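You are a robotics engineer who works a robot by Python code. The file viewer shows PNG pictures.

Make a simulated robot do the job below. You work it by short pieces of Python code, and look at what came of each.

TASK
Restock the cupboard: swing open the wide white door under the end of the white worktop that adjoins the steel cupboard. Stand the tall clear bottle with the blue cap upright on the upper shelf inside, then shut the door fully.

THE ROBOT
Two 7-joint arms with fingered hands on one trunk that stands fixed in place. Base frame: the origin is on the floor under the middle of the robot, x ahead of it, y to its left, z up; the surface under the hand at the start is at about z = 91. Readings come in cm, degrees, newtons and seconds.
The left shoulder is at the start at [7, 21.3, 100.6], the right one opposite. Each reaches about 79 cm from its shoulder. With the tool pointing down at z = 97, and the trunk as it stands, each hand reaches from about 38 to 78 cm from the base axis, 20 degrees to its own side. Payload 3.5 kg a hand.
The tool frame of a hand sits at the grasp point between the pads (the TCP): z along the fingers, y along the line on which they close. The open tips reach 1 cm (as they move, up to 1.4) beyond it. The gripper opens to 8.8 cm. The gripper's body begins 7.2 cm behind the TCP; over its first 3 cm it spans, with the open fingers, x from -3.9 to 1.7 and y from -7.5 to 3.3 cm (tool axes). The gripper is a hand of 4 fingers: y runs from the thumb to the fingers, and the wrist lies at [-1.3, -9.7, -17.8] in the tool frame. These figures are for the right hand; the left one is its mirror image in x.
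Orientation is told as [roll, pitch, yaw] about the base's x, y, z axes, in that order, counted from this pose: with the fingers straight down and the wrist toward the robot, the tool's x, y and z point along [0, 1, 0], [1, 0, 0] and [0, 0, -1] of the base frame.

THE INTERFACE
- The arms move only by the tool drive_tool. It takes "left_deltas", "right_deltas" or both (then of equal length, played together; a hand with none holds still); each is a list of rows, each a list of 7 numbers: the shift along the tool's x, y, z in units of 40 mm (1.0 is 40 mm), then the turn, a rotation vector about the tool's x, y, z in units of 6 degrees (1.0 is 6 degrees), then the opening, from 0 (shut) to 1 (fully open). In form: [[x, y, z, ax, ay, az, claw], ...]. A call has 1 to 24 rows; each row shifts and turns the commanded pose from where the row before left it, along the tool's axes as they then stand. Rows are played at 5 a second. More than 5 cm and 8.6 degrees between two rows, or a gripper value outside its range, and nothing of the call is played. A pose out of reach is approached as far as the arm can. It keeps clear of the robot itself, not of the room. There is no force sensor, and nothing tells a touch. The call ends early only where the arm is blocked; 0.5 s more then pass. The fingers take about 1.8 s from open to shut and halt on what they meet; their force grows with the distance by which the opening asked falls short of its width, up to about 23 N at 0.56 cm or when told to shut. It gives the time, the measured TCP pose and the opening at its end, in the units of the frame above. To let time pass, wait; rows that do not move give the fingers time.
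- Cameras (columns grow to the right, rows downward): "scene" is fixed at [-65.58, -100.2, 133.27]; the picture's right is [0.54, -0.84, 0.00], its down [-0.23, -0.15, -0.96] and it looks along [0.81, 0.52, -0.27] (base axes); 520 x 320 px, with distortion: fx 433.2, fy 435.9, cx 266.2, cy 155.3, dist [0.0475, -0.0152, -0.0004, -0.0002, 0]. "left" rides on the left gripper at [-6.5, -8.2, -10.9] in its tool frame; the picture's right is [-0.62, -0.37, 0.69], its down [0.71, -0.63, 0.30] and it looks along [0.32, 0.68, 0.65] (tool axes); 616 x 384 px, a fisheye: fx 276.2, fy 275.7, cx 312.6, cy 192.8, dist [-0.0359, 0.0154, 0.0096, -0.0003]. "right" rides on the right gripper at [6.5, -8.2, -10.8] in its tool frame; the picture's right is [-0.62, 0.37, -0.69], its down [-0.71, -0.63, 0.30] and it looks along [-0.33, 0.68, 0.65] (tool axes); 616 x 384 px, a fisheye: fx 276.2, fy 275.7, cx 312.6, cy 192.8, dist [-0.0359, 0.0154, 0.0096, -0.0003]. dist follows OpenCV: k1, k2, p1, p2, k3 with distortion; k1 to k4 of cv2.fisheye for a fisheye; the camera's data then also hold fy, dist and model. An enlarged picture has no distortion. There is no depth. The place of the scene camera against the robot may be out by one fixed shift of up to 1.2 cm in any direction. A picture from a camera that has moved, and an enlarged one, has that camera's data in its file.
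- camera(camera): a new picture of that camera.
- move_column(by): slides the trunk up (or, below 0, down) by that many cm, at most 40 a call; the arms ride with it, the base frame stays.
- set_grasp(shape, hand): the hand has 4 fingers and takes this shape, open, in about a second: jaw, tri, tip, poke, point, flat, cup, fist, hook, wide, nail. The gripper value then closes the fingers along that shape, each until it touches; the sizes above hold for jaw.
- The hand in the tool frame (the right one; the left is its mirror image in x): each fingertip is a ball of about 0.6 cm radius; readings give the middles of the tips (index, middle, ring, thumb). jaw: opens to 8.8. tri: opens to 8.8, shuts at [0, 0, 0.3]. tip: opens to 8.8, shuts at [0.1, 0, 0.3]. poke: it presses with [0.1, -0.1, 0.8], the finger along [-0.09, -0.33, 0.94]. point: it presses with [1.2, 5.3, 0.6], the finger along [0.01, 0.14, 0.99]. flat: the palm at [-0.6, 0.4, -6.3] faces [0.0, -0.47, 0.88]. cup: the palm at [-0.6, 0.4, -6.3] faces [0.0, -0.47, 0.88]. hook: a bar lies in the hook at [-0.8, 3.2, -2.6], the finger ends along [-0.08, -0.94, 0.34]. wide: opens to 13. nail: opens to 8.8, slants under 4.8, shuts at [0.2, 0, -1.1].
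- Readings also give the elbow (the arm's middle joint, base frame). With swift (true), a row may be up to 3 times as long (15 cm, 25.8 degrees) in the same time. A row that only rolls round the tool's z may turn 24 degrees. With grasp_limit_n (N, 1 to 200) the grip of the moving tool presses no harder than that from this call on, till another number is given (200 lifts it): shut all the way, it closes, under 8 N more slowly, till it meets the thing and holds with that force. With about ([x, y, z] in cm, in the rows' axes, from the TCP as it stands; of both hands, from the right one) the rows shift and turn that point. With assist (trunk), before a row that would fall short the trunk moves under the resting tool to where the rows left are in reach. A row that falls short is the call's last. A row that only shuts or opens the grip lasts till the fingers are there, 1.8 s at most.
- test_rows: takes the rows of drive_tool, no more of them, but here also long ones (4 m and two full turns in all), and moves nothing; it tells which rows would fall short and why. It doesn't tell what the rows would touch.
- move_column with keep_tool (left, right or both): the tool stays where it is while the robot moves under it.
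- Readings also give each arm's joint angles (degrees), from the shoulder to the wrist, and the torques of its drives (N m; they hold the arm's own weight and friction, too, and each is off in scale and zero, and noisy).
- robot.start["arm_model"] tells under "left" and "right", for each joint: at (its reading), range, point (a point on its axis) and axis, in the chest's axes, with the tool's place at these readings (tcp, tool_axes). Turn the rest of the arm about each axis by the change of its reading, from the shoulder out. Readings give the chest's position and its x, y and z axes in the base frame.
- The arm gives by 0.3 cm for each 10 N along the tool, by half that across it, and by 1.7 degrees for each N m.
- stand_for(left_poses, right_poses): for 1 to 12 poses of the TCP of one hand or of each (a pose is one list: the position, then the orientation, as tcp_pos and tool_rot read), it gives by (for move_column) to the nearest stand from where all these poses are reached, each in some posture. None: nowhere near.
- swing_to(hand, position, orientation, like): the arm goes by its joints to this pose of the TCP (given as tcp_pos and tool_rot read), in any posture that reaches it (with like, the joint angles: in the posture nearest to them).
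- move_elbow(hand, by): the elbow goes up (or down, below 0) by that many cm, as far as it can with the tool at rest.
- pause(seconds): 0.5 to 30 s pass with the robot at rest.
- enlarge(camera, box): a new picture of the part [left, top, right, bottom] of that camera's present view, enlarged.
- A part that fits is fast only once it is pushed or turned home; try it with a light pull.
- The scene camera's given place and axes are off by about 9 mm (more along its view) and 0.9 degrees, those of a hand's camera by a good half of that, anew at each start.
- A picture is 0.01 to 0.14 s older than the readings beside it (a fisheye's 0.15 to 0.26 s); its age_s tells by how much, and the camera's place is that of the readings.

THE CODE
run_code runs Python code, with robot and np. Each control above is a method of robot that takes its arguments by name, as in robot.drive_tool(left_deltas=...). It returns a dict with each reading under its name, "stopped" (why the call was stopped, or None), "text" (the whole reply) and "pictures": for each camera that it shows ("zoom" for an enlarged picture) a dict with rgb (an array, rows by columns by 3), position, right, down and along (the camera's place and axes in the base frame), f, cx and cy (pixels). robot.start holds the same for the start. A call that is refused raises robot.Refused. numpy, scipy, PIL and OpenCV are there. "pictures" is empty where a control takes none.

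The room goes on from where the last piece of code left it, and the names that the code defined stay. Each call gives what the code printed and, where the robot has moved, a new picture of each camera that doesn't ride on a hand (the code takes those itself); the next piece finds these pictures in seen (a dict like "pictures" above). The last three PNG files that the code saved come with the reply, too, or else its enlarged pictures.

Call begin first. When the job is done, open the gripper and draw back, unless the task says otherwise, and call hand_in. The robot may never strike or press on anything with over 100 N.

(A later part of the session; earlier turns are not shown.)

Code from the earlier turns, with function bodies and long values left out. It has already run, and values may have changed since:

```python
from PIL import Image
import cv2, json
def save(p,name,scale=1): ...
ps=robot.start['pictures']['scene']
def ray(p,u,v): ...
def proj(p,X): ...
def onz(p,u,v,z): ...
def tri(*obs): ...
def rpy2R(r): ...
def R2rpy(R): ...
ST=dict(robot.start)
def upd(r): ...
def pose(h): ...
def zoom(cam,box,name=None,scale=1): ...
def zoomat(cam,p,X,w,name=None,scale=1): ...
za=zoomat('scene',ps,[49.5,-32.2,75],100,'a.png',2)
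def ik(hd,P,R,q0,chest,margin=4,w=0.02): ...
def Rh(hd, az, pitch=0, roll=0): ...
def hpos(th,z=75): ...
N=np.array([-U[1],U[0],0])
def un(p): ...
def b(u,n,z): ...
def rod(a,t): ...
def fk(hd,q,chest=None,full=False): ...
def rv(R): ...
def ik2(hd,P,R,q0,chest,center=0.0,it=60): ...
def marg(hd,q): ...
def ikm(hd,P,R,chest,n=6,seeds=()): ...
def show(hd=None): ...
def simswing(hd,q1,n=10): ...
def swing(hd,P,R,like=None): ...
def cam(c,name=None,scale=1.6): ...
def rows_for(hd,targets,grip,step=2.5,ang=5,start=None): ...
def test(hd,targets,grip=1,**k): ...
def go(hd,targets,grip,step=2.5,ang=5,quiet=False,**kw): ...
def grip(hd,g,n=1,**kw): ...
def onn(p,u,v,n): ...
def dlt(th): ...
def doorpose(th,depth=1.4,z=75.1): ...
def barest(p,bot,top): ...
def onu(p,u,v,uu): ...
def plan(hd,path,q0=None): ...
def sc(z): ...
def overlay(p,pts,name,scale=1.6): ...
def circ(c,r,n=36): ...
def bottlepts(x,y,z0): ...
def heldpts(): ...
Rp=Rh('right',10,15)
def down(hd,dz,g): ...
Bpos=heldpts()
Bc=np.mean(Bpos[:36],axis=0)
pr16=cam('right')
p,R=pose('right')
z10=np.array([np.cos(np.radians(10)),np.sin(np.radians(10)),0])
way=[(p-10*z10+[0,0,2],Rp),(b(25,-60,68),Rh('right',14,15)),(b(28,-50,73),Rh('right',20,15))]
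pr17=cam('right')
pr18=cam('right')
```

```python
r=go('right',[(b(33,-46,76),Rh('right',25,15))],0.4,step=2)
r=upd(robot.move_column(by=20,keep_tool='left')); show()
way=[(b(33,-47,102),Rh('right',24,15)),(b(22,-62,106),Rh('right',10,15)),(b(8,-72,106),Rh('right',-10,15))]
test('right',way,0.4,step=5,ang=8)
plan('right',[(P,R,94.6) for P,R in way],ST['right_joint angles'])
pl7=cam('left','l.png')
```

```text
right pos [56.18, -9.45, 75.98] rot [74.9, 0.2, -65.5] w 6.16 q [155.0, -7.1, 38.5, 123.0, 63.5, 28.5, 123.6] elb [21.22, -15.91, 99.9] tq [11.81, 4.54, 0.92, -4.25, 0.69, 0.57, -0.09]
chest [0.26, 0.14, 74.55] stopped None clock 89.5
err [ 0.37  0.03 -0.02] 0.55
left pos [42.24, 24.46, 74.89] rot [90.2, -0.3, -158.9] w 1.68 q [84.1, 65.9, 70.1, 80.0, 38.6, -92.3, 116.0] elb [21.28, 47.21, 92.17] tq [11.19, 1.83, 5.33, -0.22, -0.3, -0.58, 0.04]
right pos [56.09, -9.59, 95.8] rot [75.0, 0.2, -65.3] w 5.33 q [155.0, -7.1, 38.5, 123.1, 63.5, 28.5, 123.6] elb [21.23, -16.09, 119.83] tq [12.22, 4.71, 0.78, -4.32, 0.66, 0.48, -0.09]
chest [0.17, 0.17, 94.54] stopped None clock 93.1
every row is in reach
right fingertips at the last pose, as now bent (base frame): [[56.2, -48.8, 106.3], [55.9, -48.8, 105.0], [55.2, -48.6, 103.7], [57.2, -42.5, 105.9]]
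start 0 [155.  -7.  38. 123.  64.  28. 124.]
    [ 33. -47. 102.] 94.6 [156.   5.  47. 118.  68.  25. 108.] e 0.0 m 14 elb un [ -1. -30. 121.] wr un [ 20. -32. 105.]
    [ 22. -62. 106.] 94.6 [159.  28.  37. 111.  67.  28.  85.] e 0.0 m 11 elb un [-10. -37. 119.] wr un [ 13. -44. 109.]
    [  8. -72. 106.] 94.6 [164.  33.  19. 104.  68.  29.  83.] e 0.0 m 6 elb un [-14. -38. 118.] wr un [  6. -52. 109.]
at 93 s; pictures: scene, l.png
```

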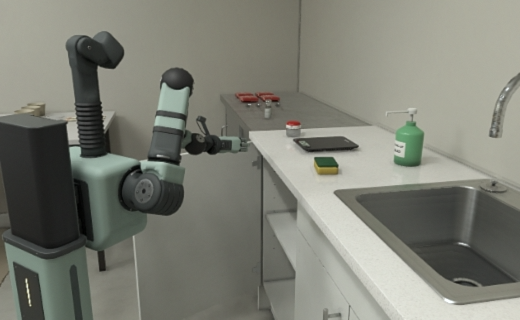

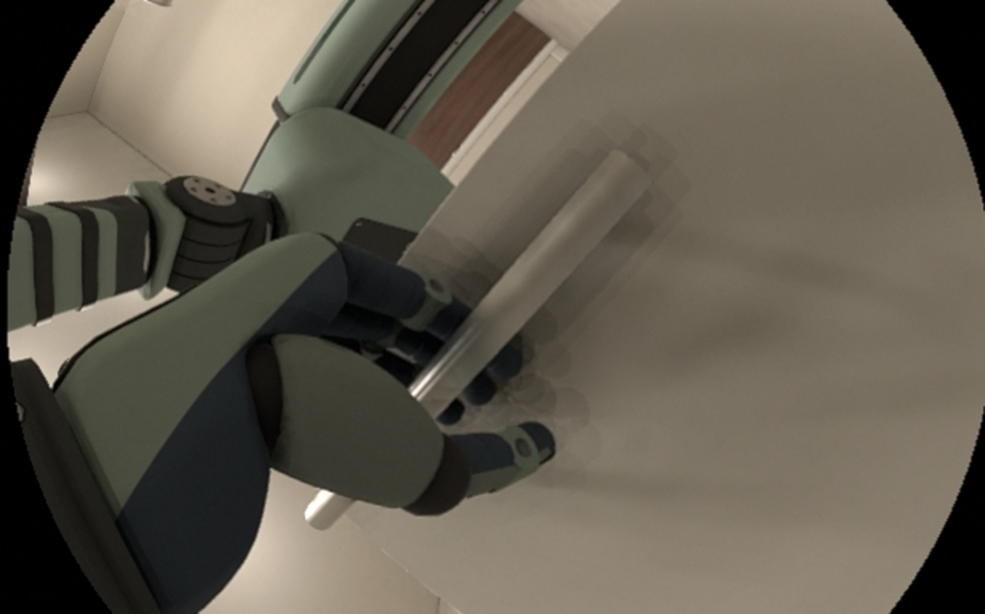

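```python
r=go('right',way[:2],0.4,step=2)
r=grip('left',0.0); print(ST['left_fingertips'])
for seg in (range(62,43,-2),range(42,19,-2)):
    r=go('left',[doorpose(t,depth=1.8) for t in seg],0.0)
    print(ST['left_fingertips'])
    if r['stopped']: break
pl8=cam('left','l.png')
```

```text
right pos [59.19, -28.32, 105.98] rot [74.9, 0.2, -79.8] w 5.33 q [164.5, 19.9, 26.8, 112.8, 57.8, 23.9, 89.8] elb [17.11, -30.28, 120.98] tq [11.55, -3.12, 3.68, -5.32, 0.25, 0.68, -0.04]
chest [0.3, 0.01, 94.5] stopped None clock 96.4
err [-0.06  0.27 -0.02] 0.3
left pos [42.29, 24.39, 74.94] rot [90.2, -0.2, -158.9] w 0.0 q [84.2, 65.9, 70.0, 80.0, 38.5, -92.4, 116.0] elb [21.28, 47.21, 92.17] tq [11.16, 1.12, 5.05, -0.58, -0.36, -0.65, -0.02]
chest [0.3, 0.03, 94.5] stopped None clock 97.7
[[-0.45, 0.29, 0.47], [0.9, 0.38, 0.16], [2.23, 0.2, -0.04], [0.06, -0.05, 0.1]]
left pos [37.64, 5.45, 74.95] rot [90.0, -0.4, -158.5] w 0.0 q [52.2, 60.8, 105.6, 111.3, 22.4, -52.9, 140.6] elb [20.65, 45.37, 84.94] tq [10.88, 4.51, 6.25, 1.99, -1.49, -0.84, -0.08]
chest [0.31, -0.03, 94.49] stopped None clock 100.2
err [ 0.04  0.04 -0.15] 0.41
[[-0.53, -0.12, 0.2], [0.93, 0.33, 0.27], [2.2, -0.05, 0.01], [0.16, 0.25, 0.01]]
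left pos [41.03, -17.35, 75.18] rot [90.1, 0.2, -147.9] w 0.0 q [52.7, 23.7, 102.9, 101.8, 15.0, -16.1, 144.3] elb [29.74, 30.8, 78.23] tq [10.65, -0.87, 3.0, 4.27, 0.14, -0.67, 0.14]
chest [0.38, -0.02, 94.65] stopped None clock 103.0
err [-0.05 -0.23  0.08] 0.24
[[-0.51, -0.15, 0.24], [0.87, 0.19, 0.24], [2.2, -0.05, 0.01], [0.16, 0.25, 0.01]]
at 103 s; pictures: scene, l.png
```

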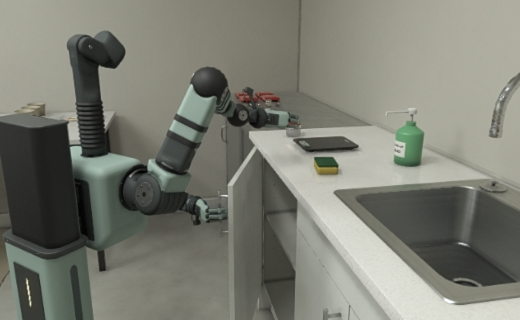

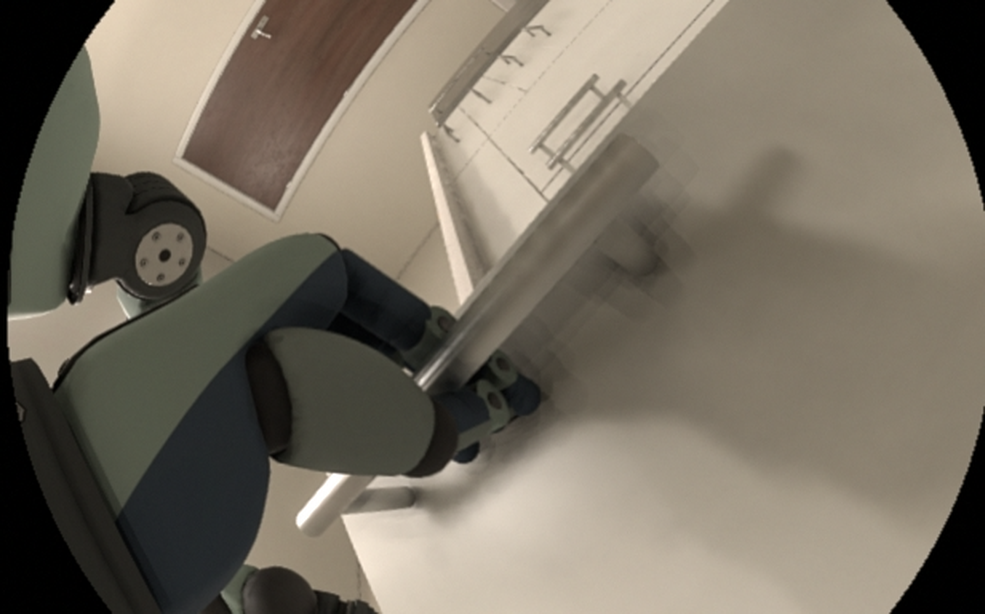

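```python
r=go('left',[doorpose(t,depth=1.8) for t in (18,16,14,12,10,8,6.5,5,4,3,2,1.3,0.7)],0.0)
print(ST['left_fingertips'])
upd(robot.pause(seconds=0.5))
pl9=cam('left','l.png')
za2=zoomat('scene',ps,[49.5,-32.2,75],100)
def pair(a,b_,name,scale=1.5):
    im=Image.fromarray(np.concatenate([a['rgb'],b_['rgb']],1)); im.resize((int(im.width*scale),int(im.height*scale)),Image.LANCZOS).save(name)
pair(za,za2,'a.png')
```

```text
left pos [50.84, -32.92, 75.0] rot [90.1, -0.1, -133.6] w 0.0 q [57.2, -11.4, 102.6, 58.9, 6.8, -11.7, 141.8] elb [31.18, 12.81, 80.01] tq [10.6, -6.08, 1.53, 4.8, 0.96, -1.1, 0.19]
chest [0.55, -0.2, 94.6] stopped None clock 106.0
err [ 0.27 -0.05 -0.1 ] 0.15
[[-0.51, -0.15, 0.24], [0.91, 0.24, 0.28], [2.2, -0.05, 0.01], [0.16, 0.25, 0.01]]
at 107 s; pictures: scene, l.png, a.png
```

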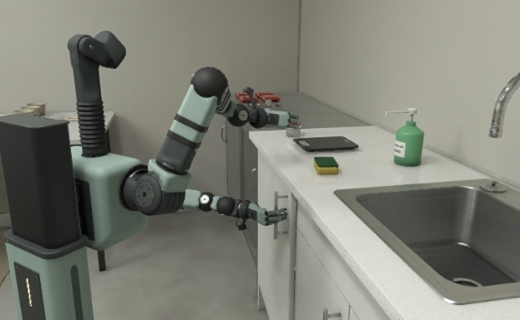

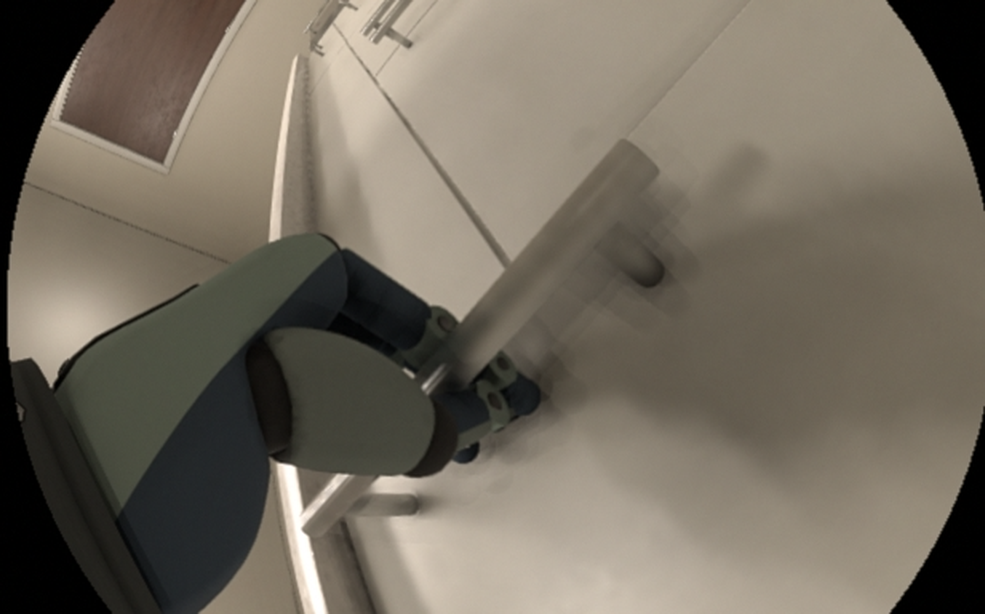

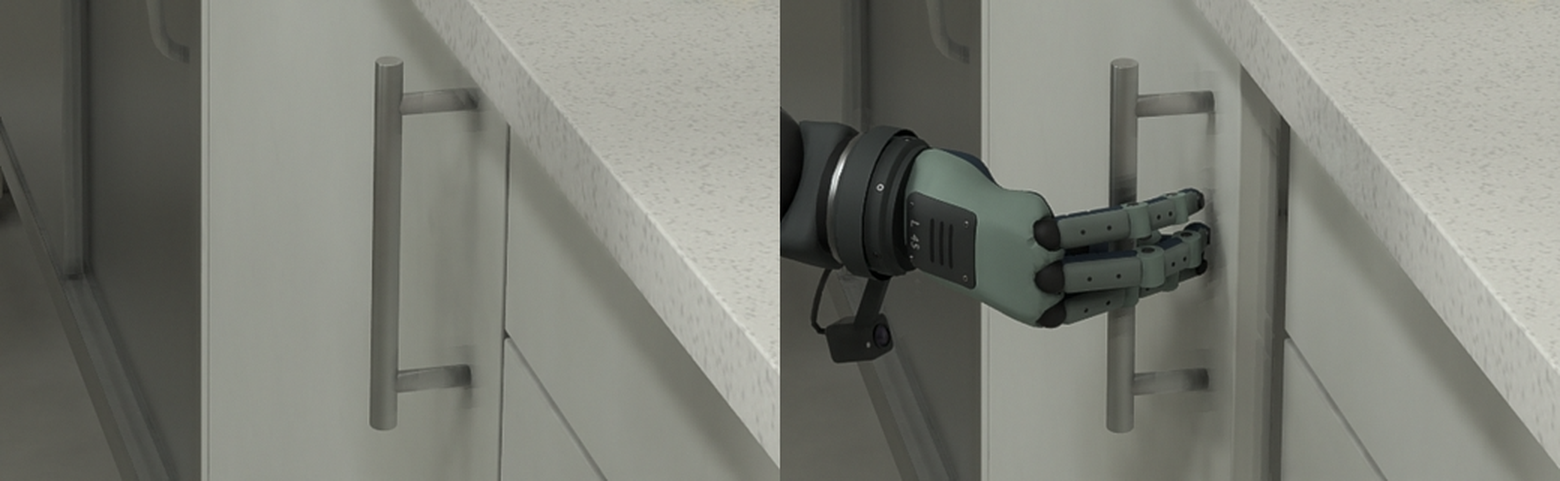

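```python
def shift(hd,d,g):
    p,R=pose(hd); return upd(robot.drive_tool(**{hd+'_deltas':[[float(x) for x in np.r_[R.T@np.array(d)/4,0,0,0,g]]]}))
def gap():
    z=zoomat('scene',ps,[49.5,-32.2,75],100)
    A=cv2.cvtColor(za['rgb'].astype(np.uint8),cv2.COLOR_RGB2GRAY); B=cv2.cvtColor(z['rgb'].astype(np.uint8),cv2.COLOR_RGB2GRAY)
    T=A[30:90,242:285]; res=cv2.matchTemplate(B[22:100,190:310],T,cv2.TM_CCOEFF_NORMED); _,mx,_,loc=cv2.minMaxLoc(res)
    row=res[loc[1]]; i=loc[0]; sub=(row[i-1]-row[i+1])/(2*(row[i-1]-2*row[i]+row[i+1])) if 0<i<len(row)-1 else 0
    return round((242-(190+i+sub))*142/2254,2),round(mx,2),z
print(gap()[:2])
for d in (0.6,0.6,0.4):
    shift('left',-N*d,0); upd(robot.pause(seconds=0.5)); g=gap()
    print(un(ST['left_tcp_pos']),ST['left_joint torques'],g[:2],ST['stopped'])
    if g[0]<0.05: break
pair(za,g[2],'a.png')
```

```text
(np.float32(1.88), 0.91)
[ 12.88 -59.65  75.13] [10.2, -4.88, 1.87, 4.49, 0.65, -0.99, 0.15] (np.float32(1.24), 0.92) None
[ 12.75 -60.1   75.09] [11.26, -5.33, 2.6, 4.4, 0.07, -0.94, 0.09] (np.float32(0.78), 0.93) None
[ 12.75 -60.46  75.06] [11.81, -5.48, 2.76, 4.15, -0.13, -0.82, 0.07] (np.float32(0.48), 0.93) None
at 110 s; pictures: scene, a.png
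```

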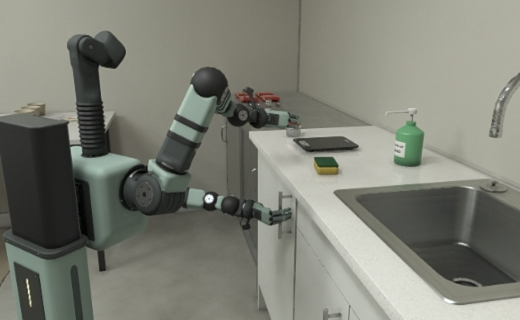

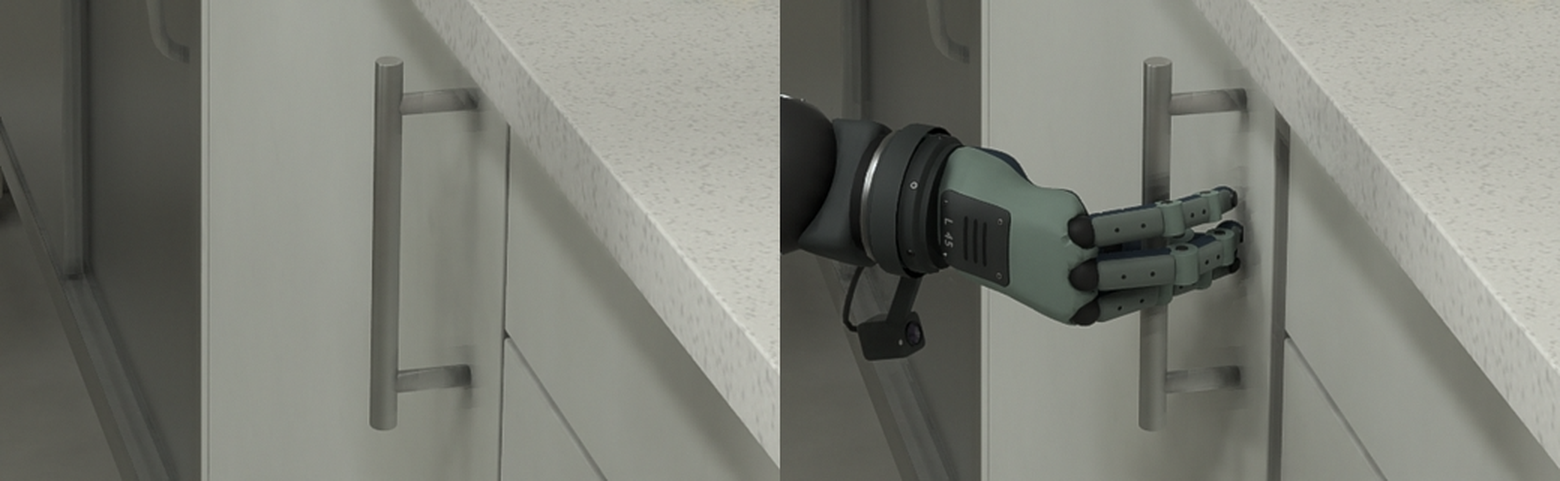

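```python
r=grip('left',0.5); print(ST['left_fingertips']); print(gap()[:2])
for d in (0.25,0.25,0.2,0.2,0.15):
    shift('left',-N*d,0.5); upd(robot.pause(seconds=0.5)); g=gap()
    print(un(ST['left_tcp_pos']),ST['left_joint torques'],g[:2],ST['stopped'])
    if g[0]<0.03 or ST['stopped']: break
pair(za,g[2],'a.png')
```

```text
left pos [51.42, -33.87, 75.02] rot [90.0, -0.1, -133.8] w 4.37 q [58.4, -14.5, 102.6, 52.6, 7.1, -14.8, 142.0] elb [31.22, 11.65, 80.63] tq [14.06, -4.91, 4.36, 3.08, -1.16, -0.5, 0.01]
chest [0.4, -0.15, 94.74] stopped None clock 112.3
[[-0.48, 2.8, 0.29], [0.95, 2.81, 0.22], [2.3, 2.79, 0.0], [0.0, -2.88, 0.24]]
(np.float32(0.01), 0.97)
[ 12.71 -60.44  75.04] [13.36, -4.66, 4.22, 3.35, -1.22, -0.48, 0.01] (np.float32(0.01), 0.97) None
at 113 s; pictures: scene, a.png
```

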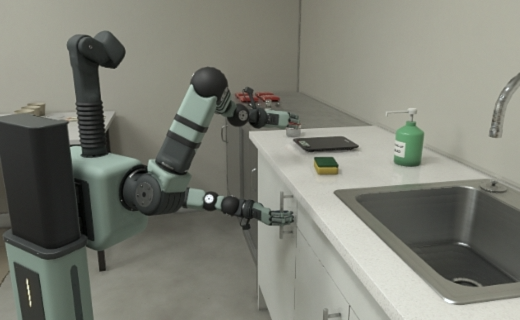

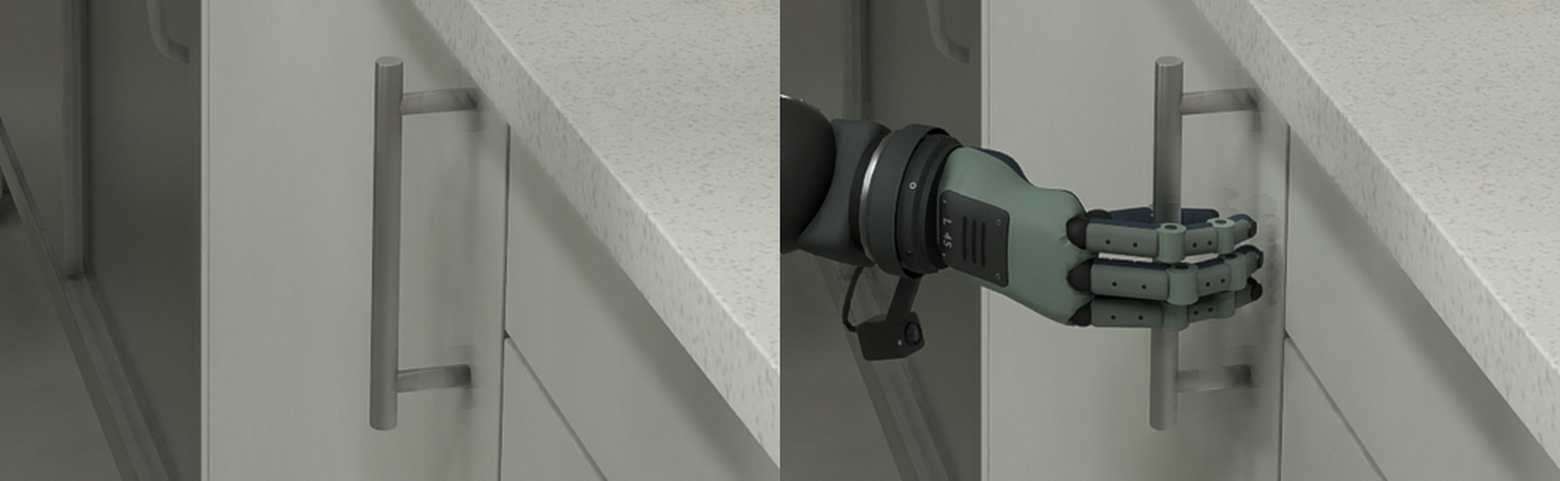

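```python
p,R=pose('left')
r=go('left',[(p+N*9,R)],0.55,step=1.2)
r=go('left',[(np.array([38,-10,77.]),Rh('left',-45,0,180))],1.0,step=2.5)
r=go('right',[(b(28,-52,106),Rh('right',18,15))],0.8,step=2.5)
r=grip('right',1.0)
upd(robot.pause(seconds=3))
g=gap(); print(g[:2]); pair(za,g[2],'a.png')
pe=cam('scene')
im=Image.fromarray(np.concatenate([ps['rgb'][70:320,200:520],pe['rgb'][70:320,200:520]],1)); im.resize((1536,600),Image.LANCZOS).save('b.png')
pl10=cam('left','l.png')
```

```text
left pos [45.36, -27.68, 74.99] rot [90.0, 0.0, -133.8] w 4.73 q [50.8, 2.9, 102.7, 85.6, 6.9, -0.2, 140.0] elb [30.27, 20.18, 76.44] tq [12.28, -4.08, 5.11, 3.45, -1.24, -0.56, 0.01]
chest [0.25, -0.02, 94.57] stopped None clock 115.6
err [ 0.14 -0.06 -0.05] 0.1
left pos [37.76, -9.65, 76.97] rot [89.6, 0.1, -134.7] w 8.35 q [44.5, 40.2, 104.9, 126.2, 6.6, 1.9, 143.4] elb [24.56, 38.17, 77.87] tq [8.93, 0.9, 4.66, 3.25, -1.33, -0.42, -0.03]
chest [0.15, 0.01, 94.62] stopped None clock 118.1
err [-0.24  0.35 -0.03] 0.51
right pos [56.88, -17.26, 106.2] rot [74.8, 0.1, -72.0] w 10.06 q [163.9, 12.2, 40.2, 116.9, 64.4, 20.2, 99.0] elb [17.39, -25.95, 122.15] tq [9.82, 0.99, 2.48, -5.56, 0.27, 0.72, -0.08]
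chest [0.32, 0.03, 94.58] stopped None clock 119.6
err [0.4  0.01 0.2 ] 0.22
right pos [57.0, -17.37, 106.15] rot [74.9, 0.1, -71.8] w 12.95 q [163.9, 12.3, 40.1, 116.9, 64.3, 20.2, 98.9] elb [17.08, -25.89, 121.79] tq [10.49, 0.41, 2.58, -5.23, 0.38, 0.71, -0.06]
chest [0.33, 0.0, 94.58] stopped None clock 120.6
(np.float32(0.01), 0.97)
at 124 s; pictures: scene, a.png, b.png, l.png
```

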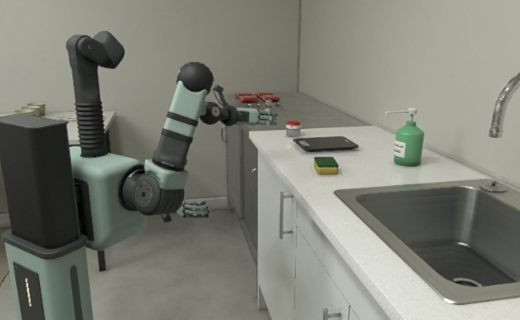

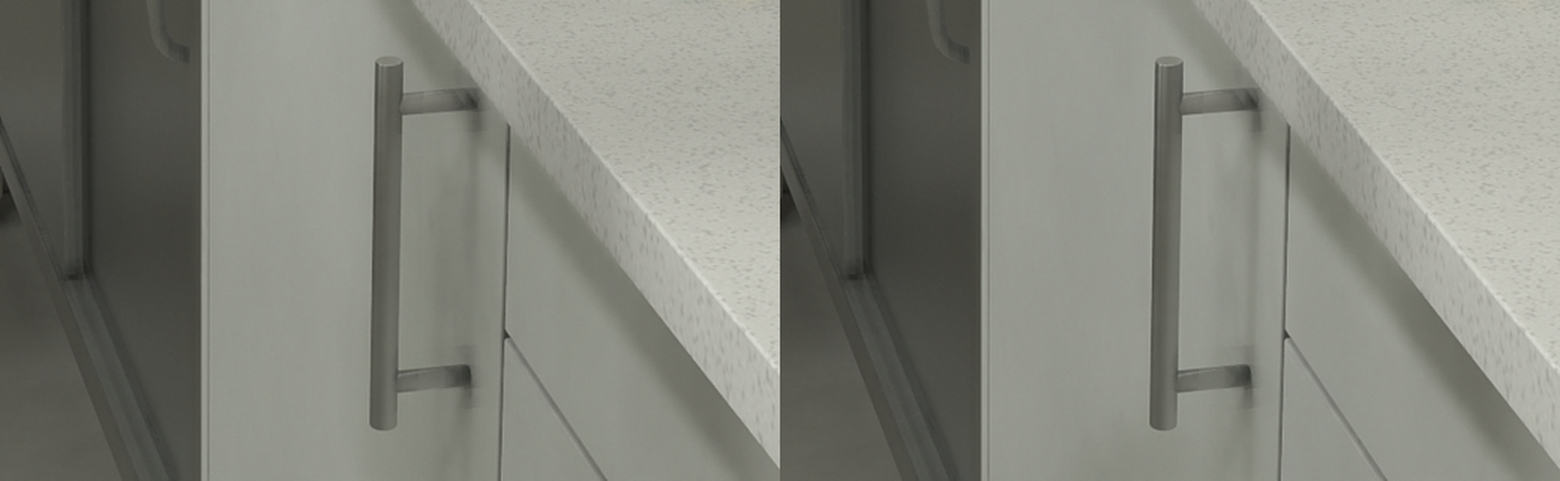

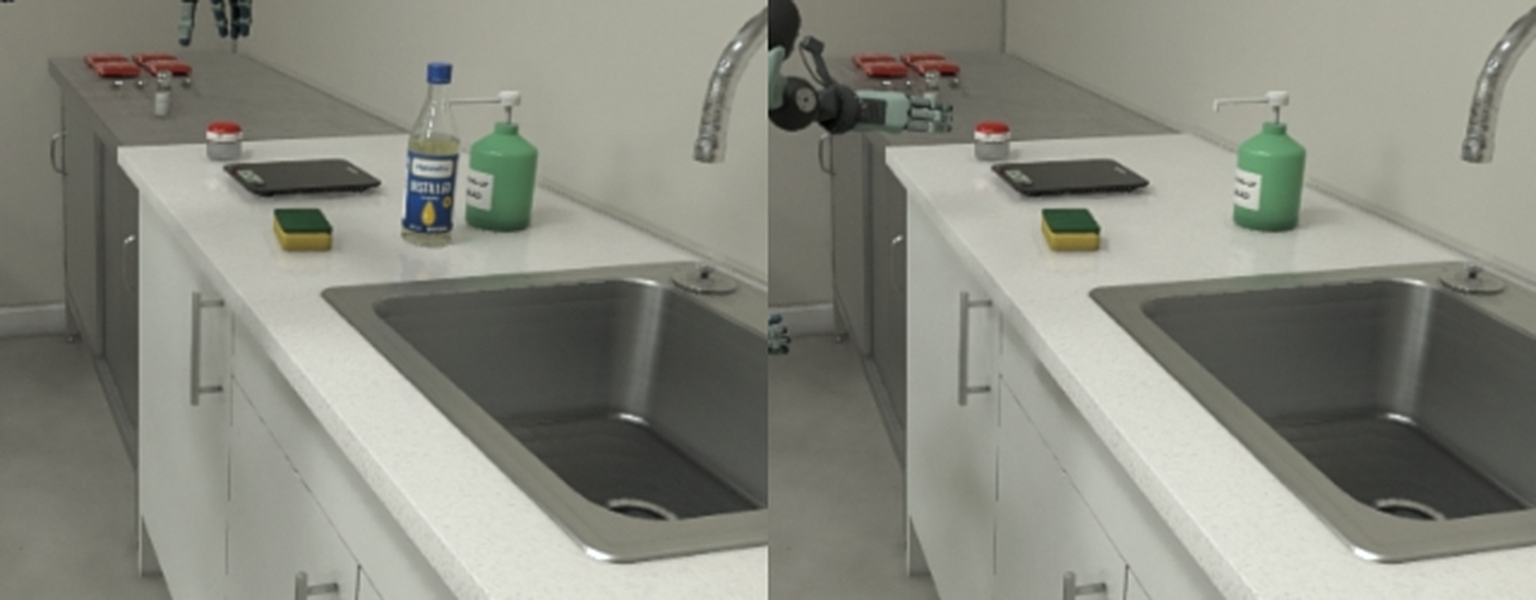

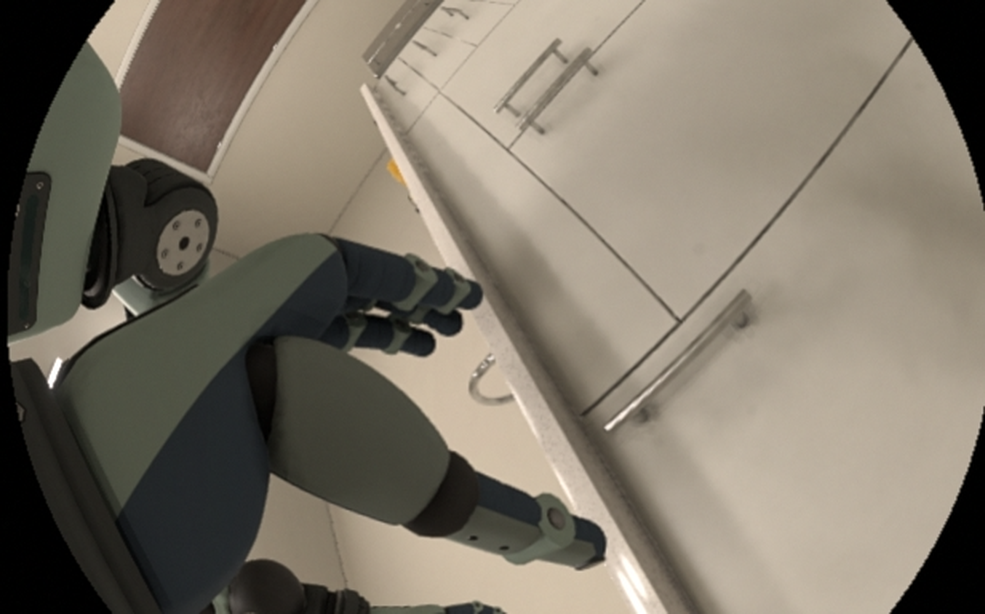

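Request:
hand_in()

```text
Handed in.
```

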